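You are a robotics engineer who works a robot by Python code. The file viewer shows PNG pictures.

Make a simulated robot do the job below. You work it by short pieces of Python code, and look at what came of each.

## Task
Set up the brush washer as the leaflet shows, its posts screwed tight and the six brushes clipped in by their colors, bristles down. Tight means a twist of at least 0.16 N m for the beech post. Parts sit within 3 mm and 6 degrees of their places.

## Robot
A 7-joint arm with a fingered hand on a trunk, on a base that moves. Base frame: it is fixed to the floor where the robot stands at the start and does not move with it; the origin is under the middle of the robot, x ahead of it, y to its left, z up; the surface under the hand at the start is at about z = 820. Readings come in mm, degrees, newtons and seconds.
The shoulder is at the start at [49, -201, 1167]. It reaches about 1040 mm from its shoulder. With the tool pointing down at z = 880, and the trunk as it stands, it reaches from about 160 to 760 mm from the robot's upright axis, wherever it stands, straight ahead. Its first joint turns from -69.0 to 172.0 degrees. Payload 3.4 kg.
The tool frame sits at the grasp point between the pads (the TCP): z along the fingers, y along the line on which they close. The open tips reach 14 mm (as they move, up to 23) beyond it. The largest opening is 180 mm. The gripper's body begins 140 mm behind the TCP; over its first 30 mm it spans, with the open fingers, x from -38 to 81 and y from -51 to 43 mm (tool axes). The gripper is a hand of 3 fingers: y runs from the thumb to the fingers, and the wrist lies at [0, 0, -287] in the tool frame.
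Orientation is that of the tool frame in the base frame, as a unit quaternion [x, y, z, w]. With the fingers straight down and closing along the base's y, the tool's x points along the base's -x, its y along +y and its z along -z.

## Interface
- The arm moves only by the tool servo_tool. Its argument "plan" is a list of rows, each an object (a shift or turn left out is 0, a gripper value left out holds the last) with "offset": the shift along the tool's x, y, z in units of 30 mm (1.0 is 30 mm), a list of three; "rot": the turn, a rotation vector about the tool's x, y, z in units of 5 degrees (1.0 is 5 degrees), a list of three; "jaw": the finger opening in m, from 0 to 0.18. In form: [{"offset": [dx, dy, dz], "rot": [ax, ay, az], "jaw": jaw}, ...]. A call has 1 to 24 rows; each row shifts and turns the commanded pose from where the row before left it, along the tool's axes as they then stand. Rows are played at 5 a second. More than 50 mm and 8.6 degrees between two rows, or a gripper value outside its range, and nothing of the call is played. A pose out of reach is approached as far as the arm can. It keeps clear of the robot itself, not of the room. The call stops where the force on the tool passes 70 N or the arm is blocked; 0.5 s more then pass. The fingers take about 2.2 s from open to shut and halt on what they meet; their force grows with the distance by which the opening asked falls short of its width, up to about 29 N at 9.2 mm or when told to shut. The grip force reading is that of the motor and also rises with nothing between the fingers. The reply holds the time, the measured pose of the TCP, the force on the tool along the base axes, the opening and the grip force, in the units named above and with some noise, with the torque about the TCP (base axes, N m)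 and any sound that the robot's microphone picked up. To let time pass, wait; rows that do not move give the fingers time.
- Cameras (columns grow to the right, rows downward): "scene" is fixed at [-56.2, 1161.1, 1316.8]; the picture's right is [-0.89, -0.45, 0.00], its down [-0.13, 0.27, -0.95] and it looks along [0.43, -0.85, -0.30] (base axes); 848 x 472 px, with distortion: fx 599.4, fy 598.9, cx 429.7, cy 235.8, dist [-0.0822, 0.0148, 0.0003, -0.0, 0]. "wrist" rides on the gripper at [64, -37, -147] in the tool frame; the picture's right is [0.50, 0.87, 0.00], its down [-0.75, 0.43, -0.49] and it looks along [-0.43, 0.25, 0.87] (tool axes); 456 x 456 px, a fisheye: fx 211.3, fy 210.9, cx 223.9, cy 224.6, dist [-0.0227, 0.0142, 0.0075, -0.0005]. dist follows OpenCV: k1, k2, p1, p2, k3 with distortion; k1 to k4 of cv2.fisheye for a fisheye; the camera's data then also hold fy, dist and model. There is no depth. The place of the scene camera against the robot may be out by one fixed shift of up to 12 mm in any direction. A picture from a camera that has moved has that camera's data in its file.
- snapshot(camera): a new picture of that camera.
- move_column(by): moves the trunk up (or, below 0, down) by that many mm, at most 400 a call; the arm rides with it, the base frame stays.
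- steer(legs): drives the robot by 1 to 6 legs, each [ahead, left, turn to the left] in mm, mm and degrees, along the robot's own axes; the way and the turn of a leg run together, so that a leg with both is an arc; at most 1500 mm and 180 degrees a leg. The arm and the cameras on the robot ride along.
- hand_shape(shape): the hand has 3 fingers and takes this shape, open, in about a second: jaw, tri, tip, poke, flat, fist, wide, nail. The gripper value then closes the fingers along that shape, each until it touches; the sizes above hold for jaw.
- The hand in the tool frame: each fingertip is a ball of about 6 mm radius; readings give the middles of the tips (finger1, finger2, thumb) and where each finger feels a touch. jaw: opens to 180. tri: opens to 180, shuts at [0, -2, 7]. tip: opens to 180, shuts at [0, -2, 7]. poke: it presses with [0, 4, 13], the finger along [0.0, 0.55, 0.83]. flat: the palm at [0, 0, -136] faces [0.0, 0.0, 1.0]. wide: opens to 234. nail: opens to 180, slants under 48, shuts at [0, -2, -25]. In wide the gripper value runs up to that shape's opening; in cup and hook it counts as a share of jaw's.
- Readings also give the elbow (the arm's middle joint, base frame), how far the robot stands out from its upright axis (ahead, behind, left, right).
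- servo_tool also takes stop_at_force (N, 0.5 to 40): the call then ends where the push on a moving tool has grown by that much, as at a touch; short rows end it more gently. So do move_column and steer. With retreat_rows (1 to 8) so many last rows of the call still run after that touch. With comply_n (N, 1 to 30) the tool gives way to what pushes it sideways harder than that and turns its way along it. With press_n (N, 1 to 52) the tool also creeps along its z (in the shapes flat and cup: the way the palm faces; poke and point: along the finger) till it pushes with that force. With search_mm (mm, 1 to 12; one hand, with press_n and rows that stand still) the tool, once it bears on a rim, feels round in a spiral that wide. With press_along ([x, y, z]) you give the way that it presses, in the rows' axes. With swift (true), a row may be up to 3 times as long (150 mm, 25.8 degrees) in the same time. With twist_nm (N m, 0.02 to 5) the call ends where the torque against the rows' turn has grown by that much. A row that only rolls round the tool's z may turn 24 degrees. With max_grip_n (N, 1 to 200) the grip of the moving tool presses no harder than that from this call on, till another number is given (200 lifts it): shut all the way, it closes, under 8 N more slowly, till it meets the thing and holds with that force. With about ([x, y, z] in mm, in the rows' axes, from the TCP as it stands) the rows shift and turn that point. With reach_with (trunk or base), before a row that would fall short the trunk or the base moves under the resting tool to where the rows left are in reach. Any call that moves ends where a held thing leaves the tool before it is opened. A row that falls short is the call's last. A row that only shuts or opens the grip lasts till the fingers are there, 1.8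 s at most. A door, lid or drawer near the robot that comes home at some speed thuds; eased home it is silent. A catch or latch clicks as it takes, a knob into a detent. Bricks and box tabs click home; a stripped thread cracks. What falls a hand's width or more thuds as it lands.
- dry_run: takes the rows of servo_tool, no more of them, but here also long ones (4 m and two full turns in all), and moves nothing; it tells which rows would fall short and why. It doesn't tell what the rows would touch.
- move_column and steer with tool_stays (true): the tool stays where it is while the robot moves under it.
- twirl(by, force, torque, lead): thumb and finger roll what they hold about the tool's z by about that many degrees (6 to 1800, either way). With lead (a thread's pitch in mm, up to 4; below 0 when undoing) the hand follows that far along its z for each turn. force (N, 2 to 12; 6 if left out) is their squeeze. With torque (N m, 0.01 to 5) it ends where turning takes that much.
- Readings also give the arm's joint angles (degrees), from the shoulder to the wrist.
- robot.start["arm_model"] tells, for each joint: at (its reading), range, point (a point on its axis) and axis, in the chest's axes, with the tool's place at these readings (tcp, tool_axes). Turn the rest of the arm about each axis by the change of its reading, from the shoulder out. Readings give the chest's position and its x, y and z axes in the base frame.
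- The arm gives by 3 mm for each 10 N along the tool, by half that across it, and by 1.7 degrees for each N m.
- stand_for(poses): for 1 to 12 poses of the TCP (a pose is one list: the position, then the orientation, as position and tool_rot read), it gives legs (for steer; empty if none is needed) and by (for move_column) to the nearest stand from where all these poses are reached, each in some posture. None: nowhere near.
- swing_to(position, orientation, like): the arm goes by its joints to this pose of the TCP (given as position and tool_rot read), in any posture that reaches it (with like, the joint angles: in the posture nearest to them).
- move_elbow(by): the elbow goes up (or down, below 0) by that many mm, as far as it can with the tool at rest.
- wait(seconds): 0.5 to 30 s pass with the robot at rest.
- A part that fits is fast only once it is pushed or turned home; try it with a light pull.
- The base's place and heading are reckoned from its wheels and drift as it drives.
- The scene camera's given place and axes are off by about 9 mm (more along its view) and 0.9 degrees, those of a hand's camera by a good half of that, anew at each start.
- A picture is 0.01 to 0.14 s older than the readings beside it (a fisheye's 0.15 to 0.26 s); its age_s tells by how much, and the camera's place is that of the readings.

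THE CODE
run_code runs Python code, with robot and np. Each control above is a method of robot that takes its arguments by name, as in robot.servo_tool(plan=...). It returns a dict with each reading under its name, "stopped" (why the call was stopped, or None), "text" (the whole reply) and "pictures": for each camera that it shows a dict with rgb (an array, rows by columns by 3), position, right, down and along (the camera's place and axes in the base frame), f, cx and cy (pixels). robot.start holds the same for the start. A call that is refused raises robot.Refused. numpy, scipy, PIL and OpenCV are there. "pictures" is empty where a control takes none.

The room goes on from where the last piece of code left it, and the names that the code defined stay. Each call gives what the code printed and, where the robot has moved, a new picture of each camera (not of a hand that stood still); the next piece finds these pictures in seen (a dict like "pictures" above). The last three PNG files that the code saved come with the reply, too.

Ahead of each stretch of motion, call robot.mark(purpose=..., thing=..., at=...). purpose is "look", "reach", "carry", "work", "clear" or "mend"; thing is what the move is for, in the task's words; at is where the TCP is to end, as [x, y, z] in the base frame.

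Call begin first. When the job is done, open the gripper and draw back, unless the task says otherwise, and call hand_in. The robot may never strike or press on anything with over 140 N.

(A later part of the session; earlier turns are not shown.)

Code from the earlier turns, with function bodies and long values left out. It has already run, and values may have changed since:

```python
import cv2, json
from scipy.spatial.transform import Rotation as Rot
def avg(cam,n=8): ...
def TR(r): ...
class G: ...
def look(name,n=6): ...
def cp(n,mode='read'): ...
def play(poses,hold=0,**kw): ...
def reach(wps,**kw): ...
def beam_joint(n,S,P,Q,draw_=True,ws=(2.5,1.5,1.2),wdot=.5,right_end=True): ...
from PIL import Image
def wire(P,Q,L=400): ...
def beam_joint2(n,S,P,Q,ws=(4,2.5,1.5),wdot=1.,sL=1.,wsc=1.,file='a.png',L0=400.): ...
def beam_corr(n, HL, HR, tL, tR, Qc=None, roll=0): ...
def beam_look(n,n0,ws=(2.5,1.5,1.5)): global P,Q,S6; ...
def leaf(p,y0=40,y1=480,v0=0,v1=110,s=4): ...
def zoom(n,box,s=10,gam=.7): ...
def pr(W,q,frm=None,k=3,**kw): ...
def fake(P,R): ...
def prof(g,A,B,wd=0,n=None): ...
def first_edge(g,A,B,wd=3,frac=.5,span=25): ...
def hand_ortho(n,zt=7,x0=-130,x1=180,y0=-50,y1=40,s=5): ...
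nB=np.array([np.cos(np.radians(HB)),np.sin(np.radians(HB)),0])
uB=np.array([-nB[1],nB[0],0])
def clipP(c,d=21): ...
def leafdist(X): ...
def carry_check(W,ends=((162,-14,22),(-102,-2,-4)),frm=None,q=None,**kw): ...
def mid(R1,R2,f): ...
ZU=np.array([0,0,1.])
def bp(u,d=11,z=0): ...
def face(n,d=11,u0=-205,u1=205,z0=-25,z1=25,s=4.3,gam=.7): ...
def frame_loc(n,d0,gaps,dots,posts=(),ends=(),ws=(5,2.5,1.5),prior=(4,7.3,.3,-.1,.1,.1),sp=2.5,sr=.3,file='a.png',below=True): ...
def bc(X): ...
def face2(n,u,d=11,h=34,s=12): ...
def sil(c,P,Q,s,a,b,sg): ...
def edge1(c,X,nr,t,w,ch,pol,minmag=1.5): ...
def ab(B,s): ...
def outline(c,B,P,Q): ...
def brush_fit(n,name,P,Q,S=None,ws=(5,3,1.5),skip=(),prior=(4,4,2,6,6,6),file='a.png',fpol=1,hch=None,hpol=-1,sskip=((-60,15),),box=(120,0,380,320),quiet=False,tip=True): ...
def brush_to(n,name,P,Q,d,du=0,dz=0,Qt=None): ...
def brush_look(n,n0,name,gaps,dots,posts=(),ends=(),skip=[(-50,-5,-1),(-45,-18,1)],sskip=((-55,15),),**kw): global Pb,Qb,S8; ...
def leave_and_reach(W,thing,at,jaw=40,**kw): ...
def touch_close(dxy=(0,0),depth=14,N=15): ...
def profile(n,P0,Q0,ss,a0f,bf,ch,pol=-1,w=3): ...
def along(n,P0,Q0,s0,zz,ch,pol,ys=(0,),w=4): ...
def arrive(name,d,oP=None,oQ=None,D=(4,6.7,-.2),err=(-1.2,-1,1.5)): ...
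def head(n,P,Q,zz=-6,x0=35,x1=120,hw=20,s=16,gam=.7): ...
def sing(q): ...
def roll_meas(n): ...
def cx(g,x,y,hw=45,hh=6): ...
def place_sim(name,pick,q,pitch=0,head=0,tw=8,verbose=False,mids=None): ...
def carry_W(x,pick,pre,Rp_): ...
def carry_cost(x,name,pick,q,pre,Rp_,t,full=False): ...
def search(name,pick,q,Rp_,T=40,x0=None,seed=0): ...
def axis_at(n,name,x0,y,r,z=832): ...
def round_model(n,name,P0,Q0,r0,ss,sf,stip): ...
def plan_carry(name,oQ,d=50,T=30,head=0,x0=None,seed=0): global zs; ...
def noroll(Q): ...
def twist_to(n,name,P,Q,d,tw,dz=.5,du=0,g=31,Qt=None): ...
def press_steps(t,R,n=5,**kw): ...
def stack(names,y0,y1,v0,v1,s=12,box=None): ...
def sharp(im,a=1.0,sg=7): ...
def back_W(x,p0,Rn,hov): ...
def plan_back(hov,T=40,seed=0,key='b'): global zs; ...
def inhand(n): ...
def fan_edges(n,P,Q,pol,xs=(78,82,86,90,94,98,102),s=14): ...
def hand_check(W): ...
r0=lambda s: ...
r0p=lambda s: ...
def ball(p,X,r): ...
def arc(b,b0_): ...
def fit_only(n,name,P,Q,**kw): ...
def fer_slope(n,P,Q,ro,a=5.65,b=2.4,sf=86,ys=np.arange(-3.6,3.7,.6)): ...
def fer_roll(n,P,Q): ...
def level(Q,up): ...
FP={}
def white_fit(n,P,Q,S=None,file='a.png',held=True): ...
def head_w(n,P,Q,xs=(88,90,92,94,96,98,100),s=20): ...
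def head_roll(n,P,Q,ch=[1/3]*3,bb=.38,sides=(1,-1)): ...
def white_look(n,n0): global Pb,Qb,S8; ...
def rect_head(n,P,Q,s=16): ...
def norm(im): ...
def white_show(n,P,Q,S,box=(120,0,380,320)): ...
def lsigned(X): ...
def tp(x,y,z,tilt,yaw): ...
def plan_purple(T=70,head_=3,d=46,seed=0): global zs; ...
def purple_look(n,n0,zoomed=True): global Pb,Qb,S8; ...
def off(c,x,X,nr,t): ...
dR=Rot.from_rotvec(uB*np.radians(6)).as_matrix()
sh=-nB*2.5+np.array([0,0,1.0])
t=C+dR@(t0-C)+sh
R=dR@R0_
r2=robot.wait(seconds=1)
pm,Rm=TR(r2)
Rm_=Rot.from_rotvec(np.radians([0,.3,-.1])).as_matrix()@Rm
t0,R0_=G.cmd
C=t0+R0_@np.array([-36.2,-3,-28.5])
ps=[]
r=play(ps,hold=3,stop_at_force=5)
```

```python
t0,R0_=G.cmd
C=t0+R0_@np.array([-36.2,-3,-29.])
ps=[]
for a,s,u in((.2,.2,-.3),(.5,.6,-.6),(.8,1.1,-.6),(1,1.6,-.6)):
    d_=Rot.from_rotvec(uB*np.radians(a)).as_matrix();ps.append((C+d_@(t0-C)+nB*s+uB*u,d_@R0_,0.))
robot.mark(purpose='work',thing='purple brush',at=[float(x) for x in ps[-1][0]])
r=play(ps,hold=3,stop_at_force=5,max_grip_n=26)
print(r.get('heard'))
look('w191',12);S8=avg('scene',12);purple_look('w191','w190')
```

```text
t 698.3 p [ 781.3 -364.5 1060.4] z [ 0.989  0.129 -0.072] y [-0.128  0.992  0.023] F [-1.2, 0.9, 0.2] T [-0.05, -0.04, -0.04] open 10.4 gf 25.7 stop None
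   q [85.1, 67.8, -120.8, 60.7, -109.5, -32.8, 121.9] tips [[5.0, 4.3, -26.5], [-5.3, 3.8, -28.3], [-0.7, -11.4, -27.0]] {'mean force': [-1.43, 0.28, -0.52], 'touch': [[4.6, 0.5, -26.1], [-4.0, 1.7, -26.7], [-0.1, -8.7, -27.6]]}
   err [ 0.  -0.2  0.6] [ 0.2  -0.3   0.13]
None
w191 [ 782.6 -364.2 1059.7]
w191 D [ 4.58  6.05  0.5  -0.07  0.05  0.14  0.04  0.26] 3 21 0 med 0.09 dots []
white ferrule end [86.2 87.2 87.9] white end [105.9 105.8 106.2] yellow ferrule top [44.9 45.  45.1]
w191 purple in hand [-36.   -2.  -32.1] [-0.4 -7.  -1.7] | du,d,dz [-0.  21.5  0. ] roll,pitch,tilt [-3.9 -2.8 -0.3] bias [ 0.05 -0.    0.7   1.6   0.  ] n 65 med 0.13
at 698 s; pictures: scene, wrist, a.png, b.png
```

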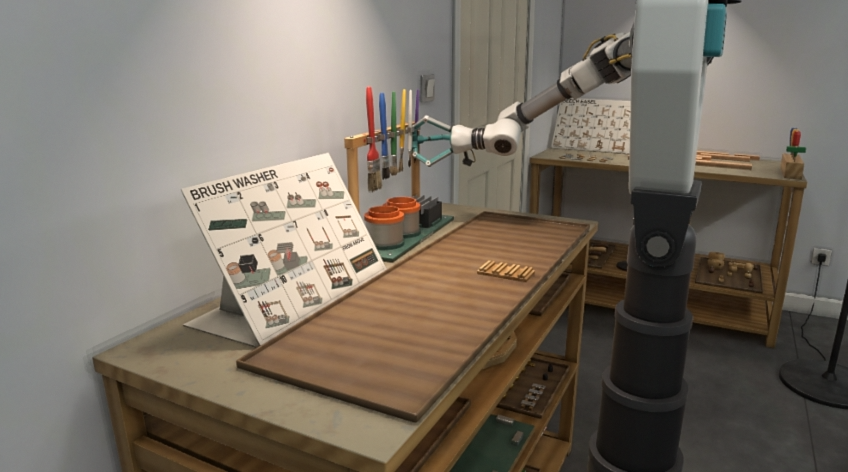

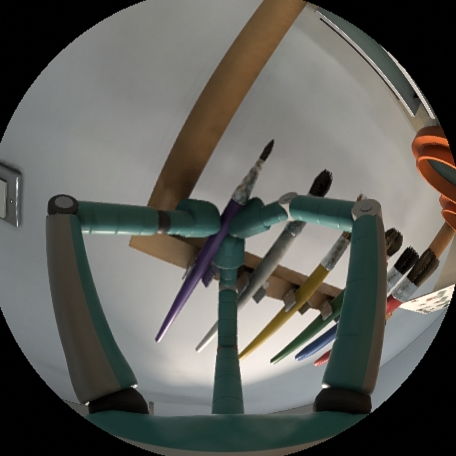

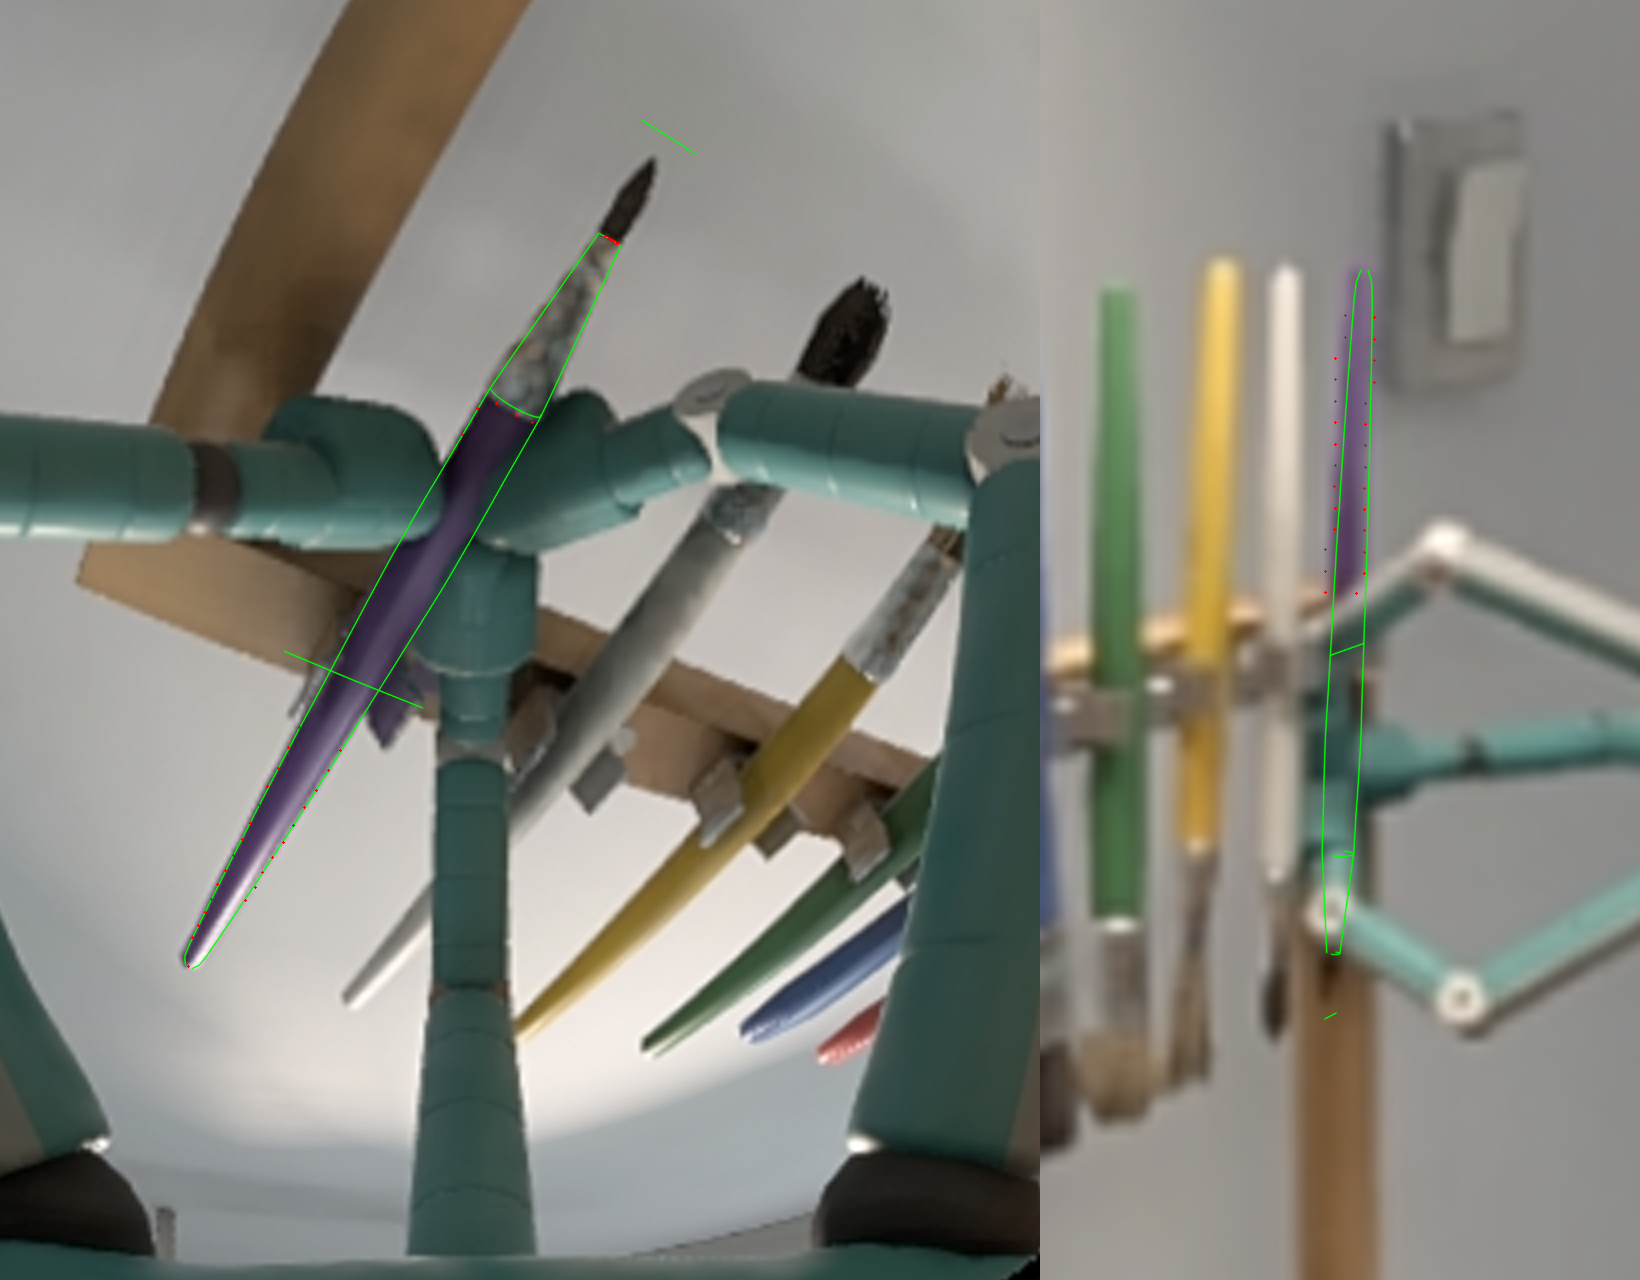

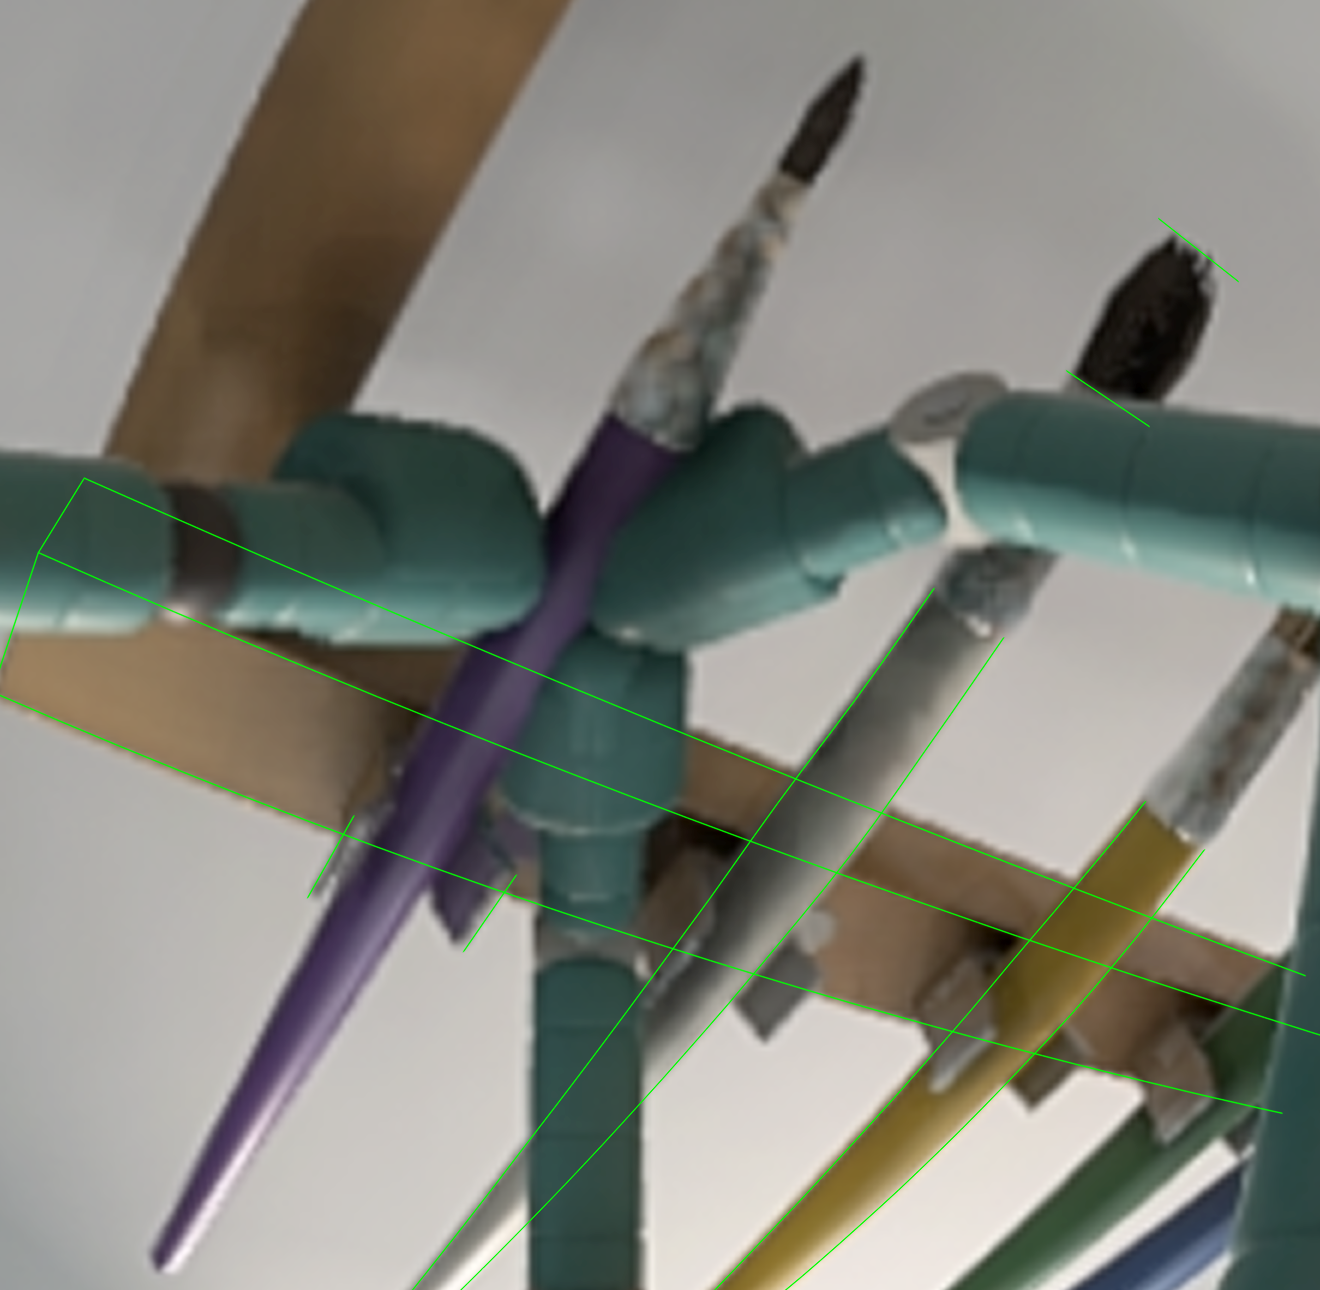

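```python
t0,R0_=G.cmd
C=t0+R0_@np.array([-36.2,-2,-31.])
ps=[]
for a,s,z in((.6,0,-.4),(1.2,0,-1.0),(1.6,.1,-1.6),(1.8,.2,-2.2)):
    d_=Rot.from_rotvec(uB*np.radians(a)).as_matrix();ps.append((C+d_@(t0-C)+nB*s+[0,0,z],d_@R0_,None))
robot.mark(purpose='work',thing='purple brush',at=[float(x) for x in ps[-1][0]])
r=play(ps,hold=3,stop_at_force=5)
print(r.get('heard'))
look('w192',12);S8=avg('scene',12);purple_look('w192','w191')
```

```text
t 699.9 p [ 780.  -365.9 1057.5] z [ 0.987  0.125 -0.105] y [-0.123  0.992  0.021] F [-1.0, 0.8, 0.9] T [-0.03, -0.01, -0.03] open 10.4 gf 25.8 stop None
   q [86.7, 68.1, -121.6, 61.6, -111.0, -30.5, 122.9] tips [[5.0, 4.3, -26.5], [-5.3, 3.8, -28.3], [-0.7, -11.4, -27.0]] {'mean force': [-1.52, 0.49, 1.05], 'touch': [[5.0, 1.0, -25.7], [-5.0, 2.1, -26.5], [0.3, -9.1, -27.1]]}
   err [-0.2 -1.6  0.8] [-0.05 -0.25 -0.09]
None
w192 [ 781.4 -364.1 1056.8]
w192 D [ 4.52  6.55  0.87 -0.14  0.02  0.15  0.15  0.28] 3 20 0 med 0.12 dots []
white ferrule end [87.4 88.3 89.1] white end [106.1 106.2 106.2] yellow ferrule top [44.7 44.7 44.6]
w192 purple in hand [-36.1  -2.3 -32.6] [-0.4 -7.1 -1.7] | du,d,dz [-0.1 22.1 -1.4] roll,pitch,tilt [-3.7 -1.1 -0.6] bias [ 0.06 -0.    1.31  1.64  0.  ] n 62 med 0.07
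at 700 s; pictures: scene, wrist, a.png, b.png
```

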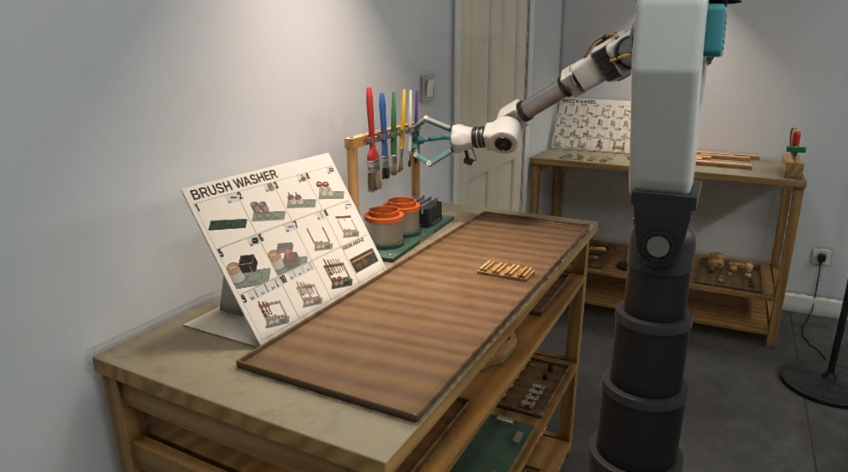

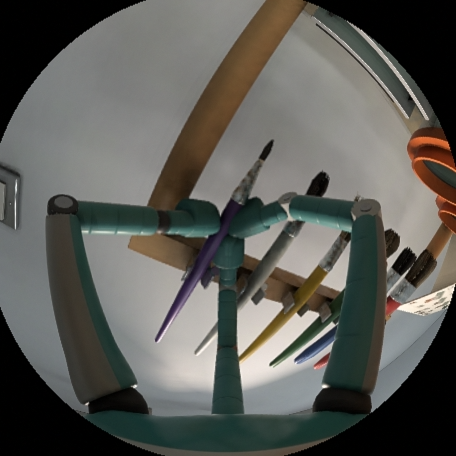

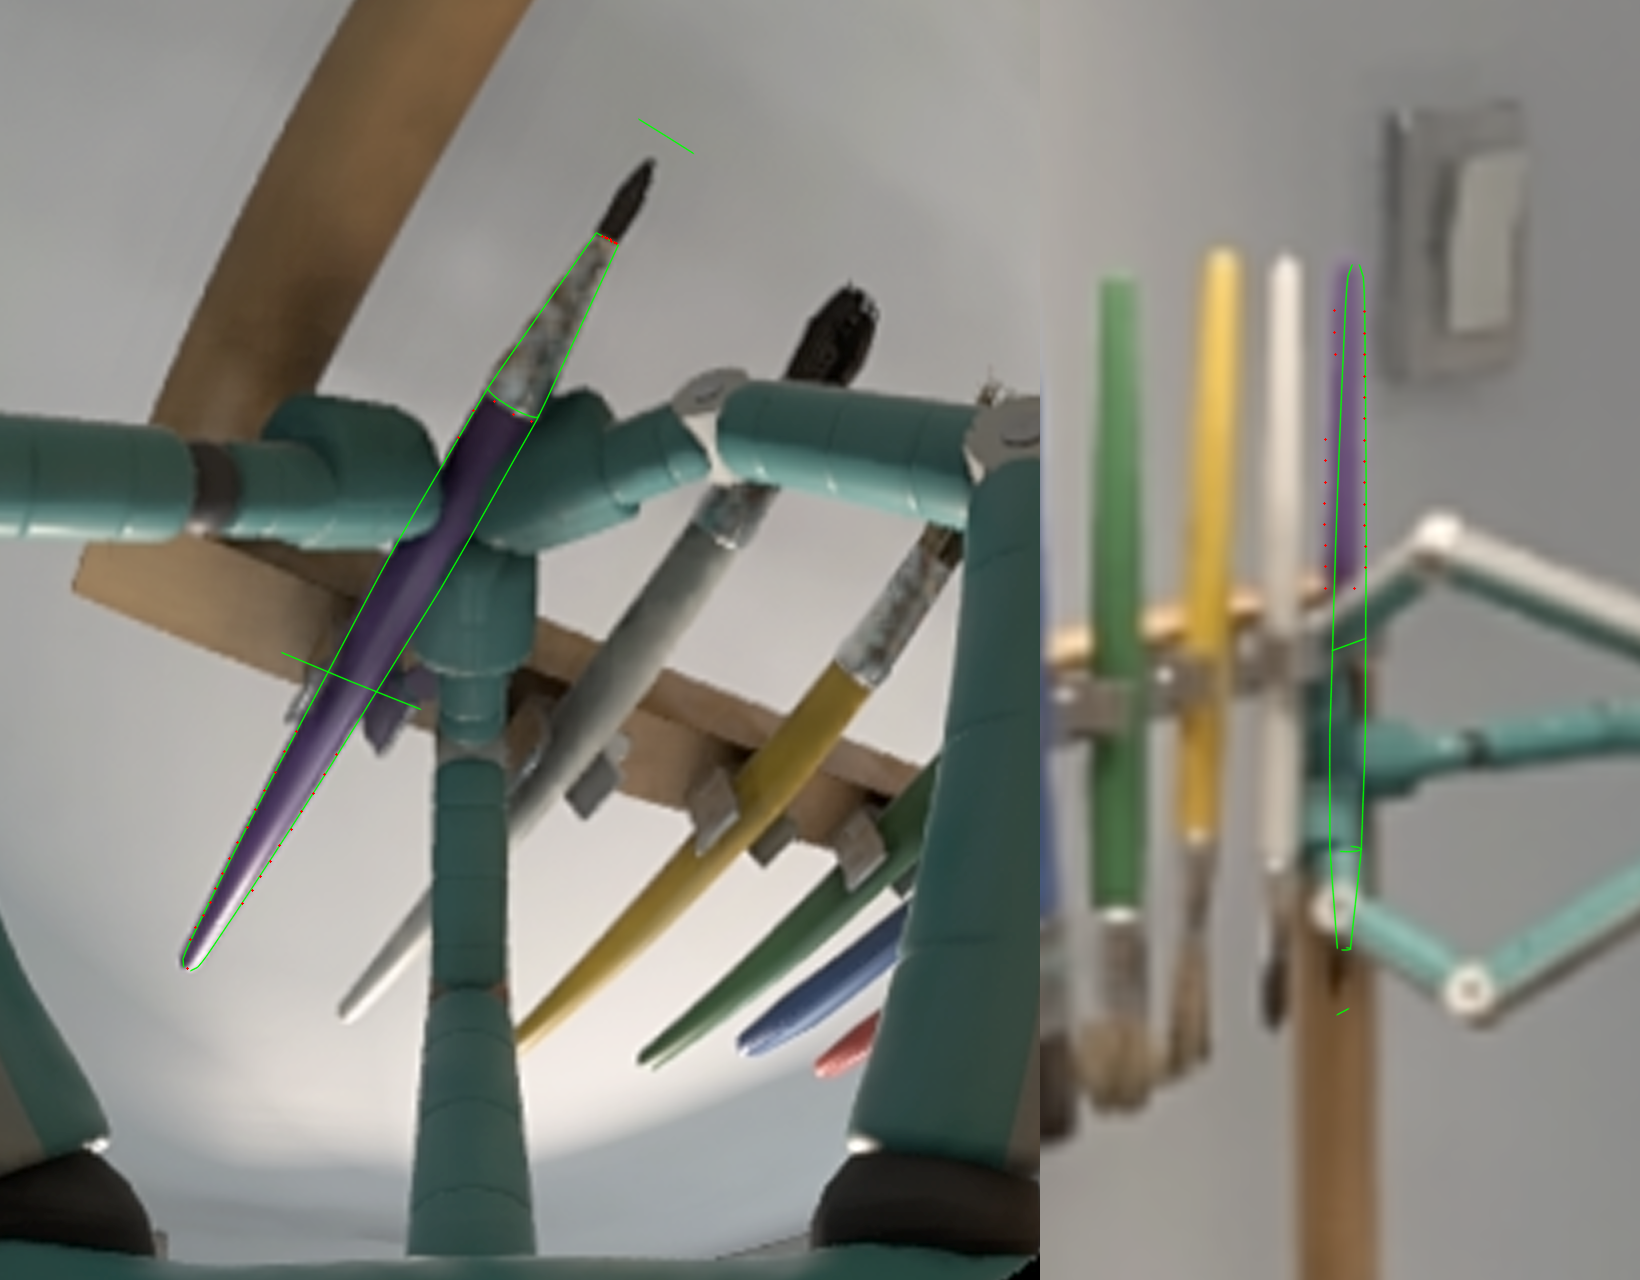

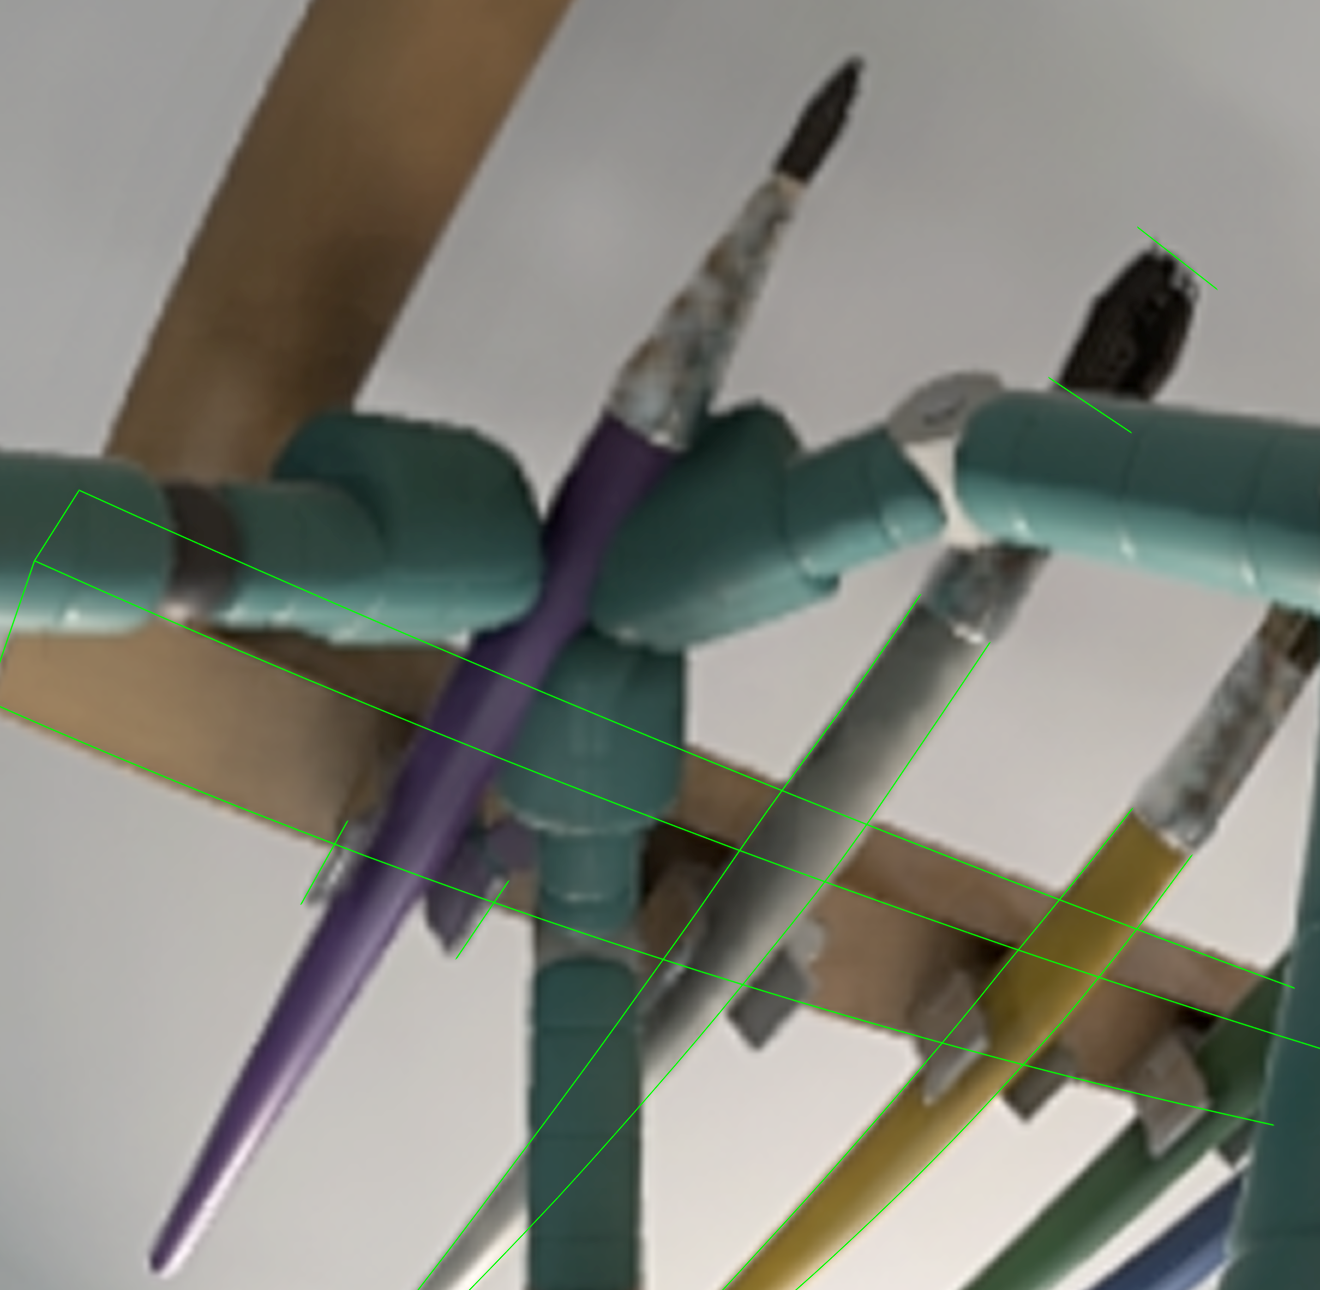

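```python
t0,R0_=G.cmd
ps=[(t0+nB*s+uB*u+[0,0,z],R0_,None) for s,u,z in((0,.1,-.5),(.05,.2,-1.0),(.1,.2,-1.5),(.15,.2,-2.0))]
robot.mark(purpose='work',thing='purple brush',at=[float(x) for x in ps[-1][0]])
r=play(ps,hold=3,stop_at_force=5)
print(r.get('heard'))
look('w193',12);S8=avg('scene',12);purple_look('w193','w192')
```

```text
t 701.5 p [ 779.9 -364.5 1056.3] z [ 0.987  0.126 -0.103] y [-0.125  0.992  0.022] F [-1.8, -0.3, 1.2] T [0.05, 0.01, 0.04] open 10.5 gf 25.8 stop None
   q [86.3, 68.0, -121.5, 61.4, -110.8, -30.7, 122.9] tips [[5.0, 4.3, -26.5], [-5.3, 3.8, -28.3], [-0.7, -11.4, -27.0]] {'mean force': [-1.15, -0.42, 0.8], 'touch': [[3.5, 1.5, -26.4], [-5.1, 1.8, -27.1], [0.4, -9.4, -27.0]]}
   err [-0.5 -0.4  1.6] [ 0.04 -0.33 -0.02]
None
w193 [ 780.8 -363.5 1055. ]
w193 D [ 4.68  5.97  0.32 -0.17  0.03  0.12  0.04  0.26] 3 20 0 med 0.09 dots []
white ferrule end [89.2 89.9  nan] white end [106.2 106.2 106.3] yellow ferrule top [44.8 44.6 44.6]
w193 purple in hand [-36.   -2.7 -32.8] [-0.5 -7.2 -1.3] | du,d,dz [-0.2 22.5 -3.6] roll,pitch,tilt [-3.8 -1.2 -0.1] bias [0.03 0.   1.09 2.16 0.  ] n 62 med 0.07
at 702 s; pictures: scene, wrist, a.png, b.png
```

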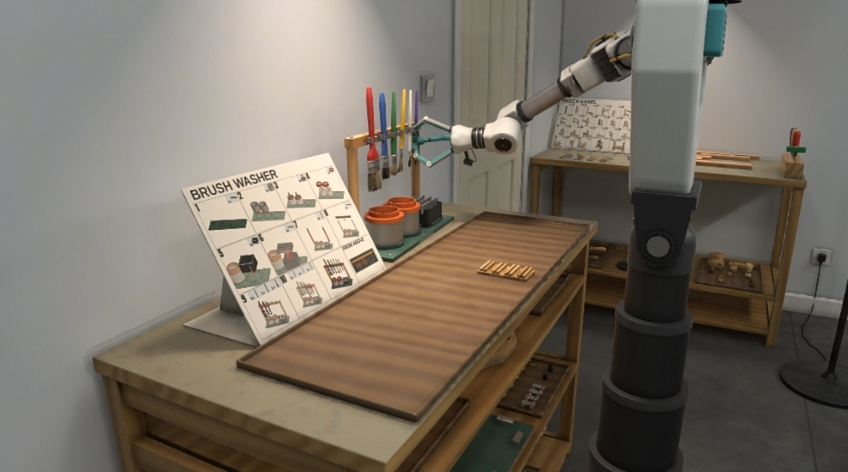

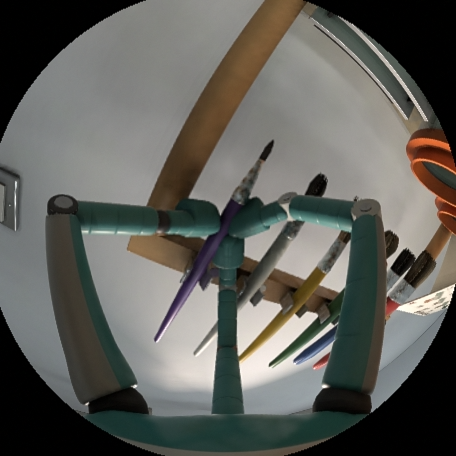

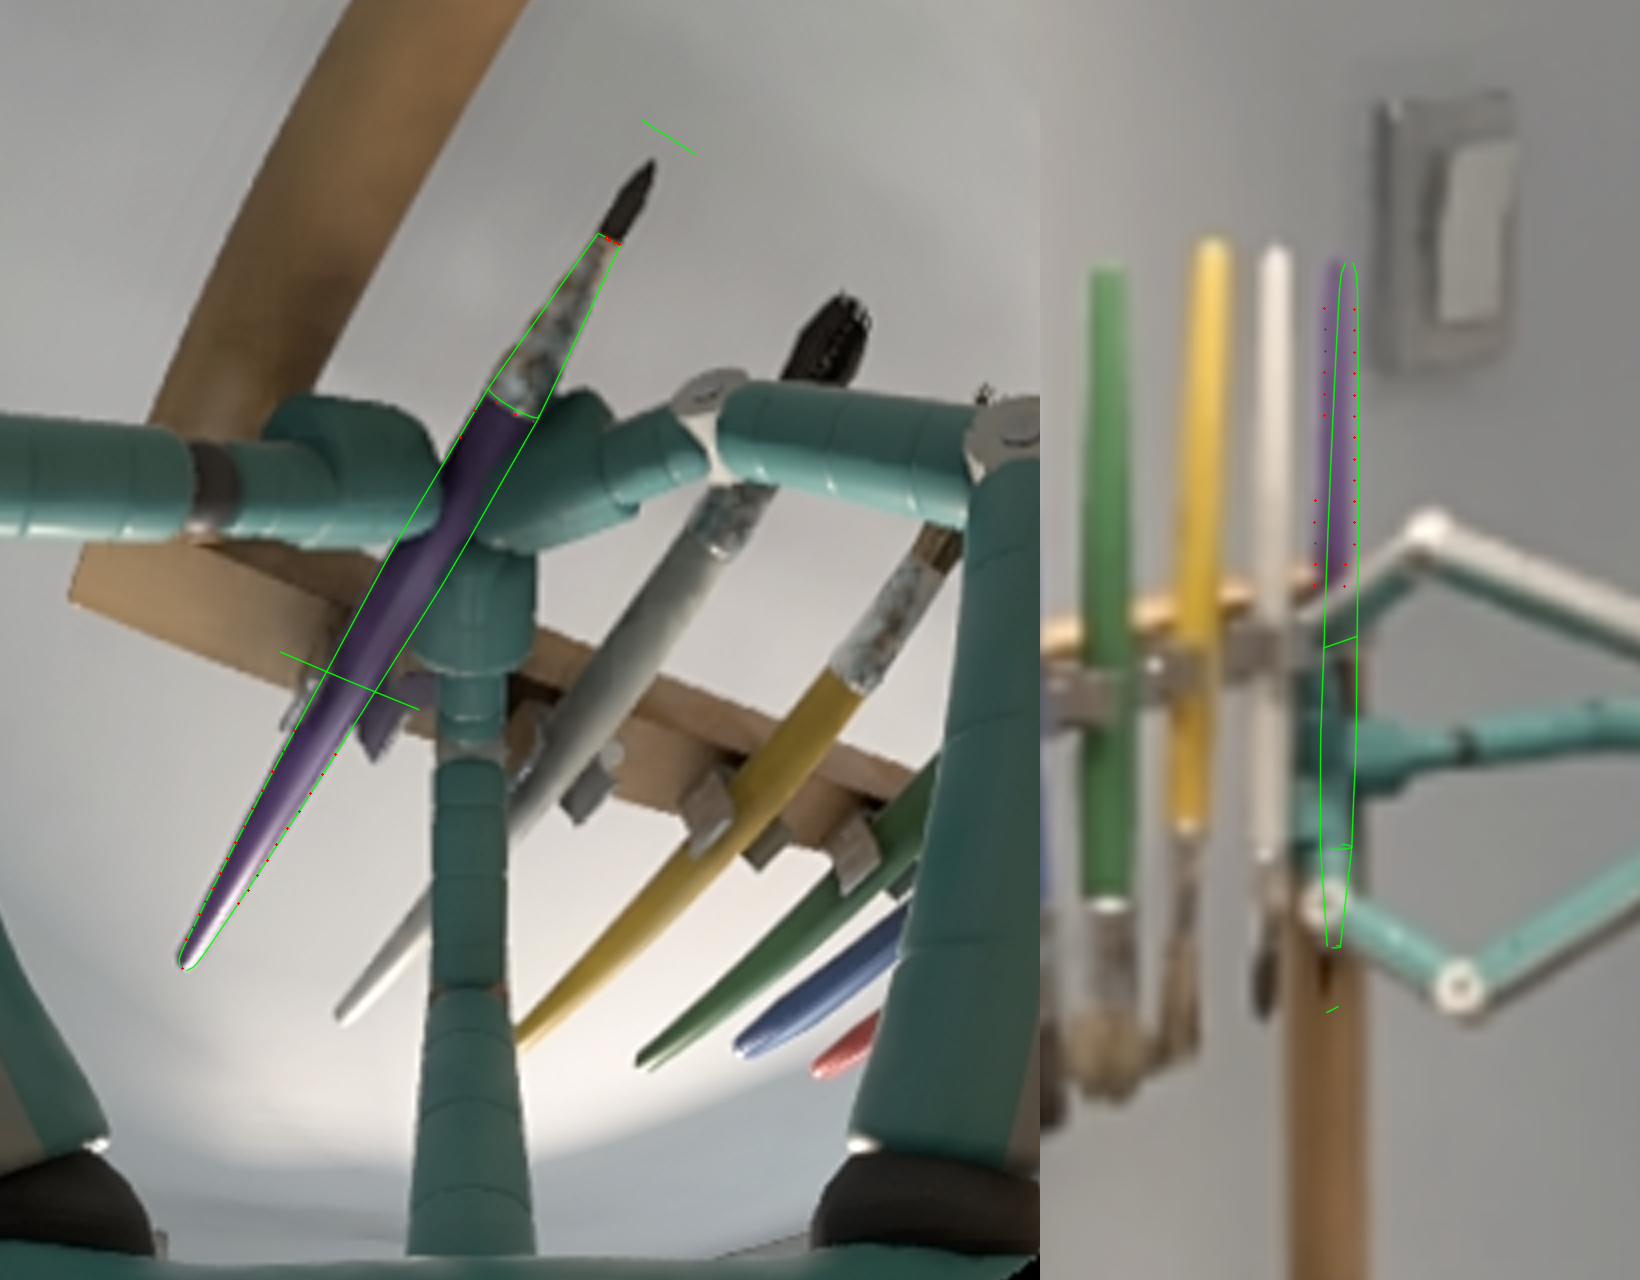

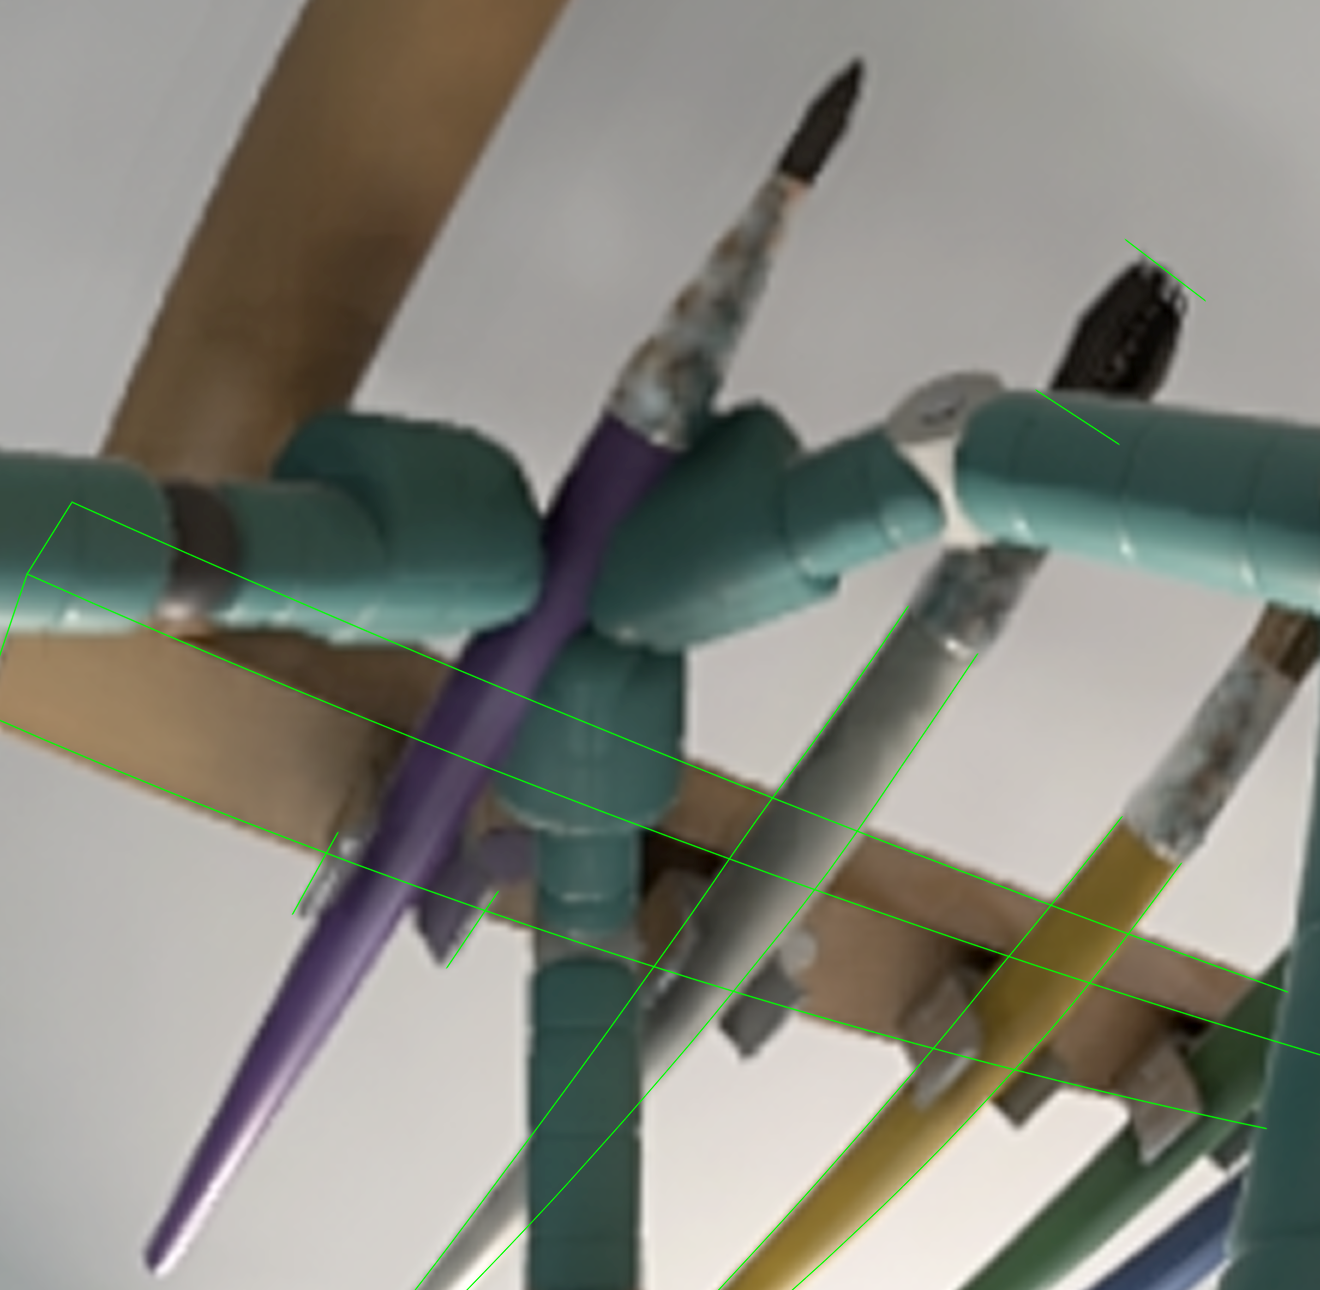

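```python
print(list(FP.keys()))
Qt=np.array([-ZU,uB,nB]).T
for n in FP:
    P,Q=FP[n][:2];p=cp(n)
    print(n,'in hand',(p['R'].T@(P-p['P'])).round(1),np.degrees(Rot.from_matrix(p['R'].T@Q).as_rotvec()).round(1),'world',bc(P).round(1),np.degrees(Rot.from_matrix(Qt.T@Q).as_rotvec()).round(1),'TCP',bc(p['P']).round(1))
print([k for k in G.pics['w179'].keys()])
ims=[cv2.resize(G.pics[n]['rgb'][120:330,130:340],None,fx=3.7,fy=3.7,interpolation=cv2.INTER_CUBIC) for n in('w178','w179','w180','w193')]
Image.fromarray(np.concatenate([np.concatenate(ims[:2],1),np.concatenate(ims[2:],1)],0)).save('a.png')
```

```text
['w160', 'w161', 'w162', 'w173', 'w174', 'w175', 'w176', 'w179', 'w177', 'w178']
w160 in hand [32.4 -2.2 31.6] [-0.3  0.9 -0.3] world [ 598.   181.6 -269.1] [-65.4  72.3 -66.7] TCP [ 630.6  181.3 -237.6]
w161 in hand [30.2 -3.6  8.1] [-0.4  1.2 -0.3] world [ 597.9  181.3 -267.1] [-65.3  72.4 -66.8] TCP [ 628.3  182.3 -259.1]
w162 in hand [31.6 -4.2  8.6] [-0.4  1.3 -0.7] world [ 598.6  180.3 -267.4] [-65.6  72.2 -67.3] TCP [ 630.5  181.9 -259. ]
w173 in hand [-22.2 -18.4 -12.8] [0.  0.6 0.8] world [ 600.6  199.2 -266. ] [-60.7  74.6 -61.3] TCP [ 582.1  221.3 -278.9]
w174 in hand [ 37.9  -3.8 -24.2] [-0.1  1.4  2.2] world [ 600.9  198.2 -267.5] [-59.   75.9 -60.2] TCP [ 639.   194.6 -291.6]
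w175 in hand [ 36.6  -2.9 -25.4] [0.  1.2 1.9] world [ 601.5  198.8 -267.8] [-59.3  75.6 -60.2] TCP [ 638.1  194.6 -293.1]
w176 in hand [ 36.6  -3.3 -23.9] [-0.1 -0.1  1.8] world [ 602.   197.6 -239.9] [-59.8  74.6 -59.5] TCP [ 638.6  193.7 -263.6]
w179 in hand [ 36.4  -3.4 -21.1] [-9.  -3.1  1.3] world [-100.2   22.3   -0.7] [-0.2 -1.6 -0.5] TCP [-99.1  -0.1  35.2]
w177 in hand [ 33.8  -3.9 -23.2] [-9.1 -0.9  1.5] world [-101.8   43.4    4. ] [-12.5  -0.4  -0.6] TCP [-95.3  20.4  37.6]
w178 in hand [ 33.6  -4.1 -23.1] [-9.1 -0.7  1.1] world [-100.9   35.1    1.7] [-0.2  0.8 -0.4] TCP [-99.6  10.7  34.6]
['position', 'right', 'down', 'along', 'f', 'cx', 'cy', 'fy', 'dist', 'model', 'age_s', 'rgb', 'tips', 'base', 'q', 'tp', 'tR', '_tp']
at 702 s; pictures: a.png
```

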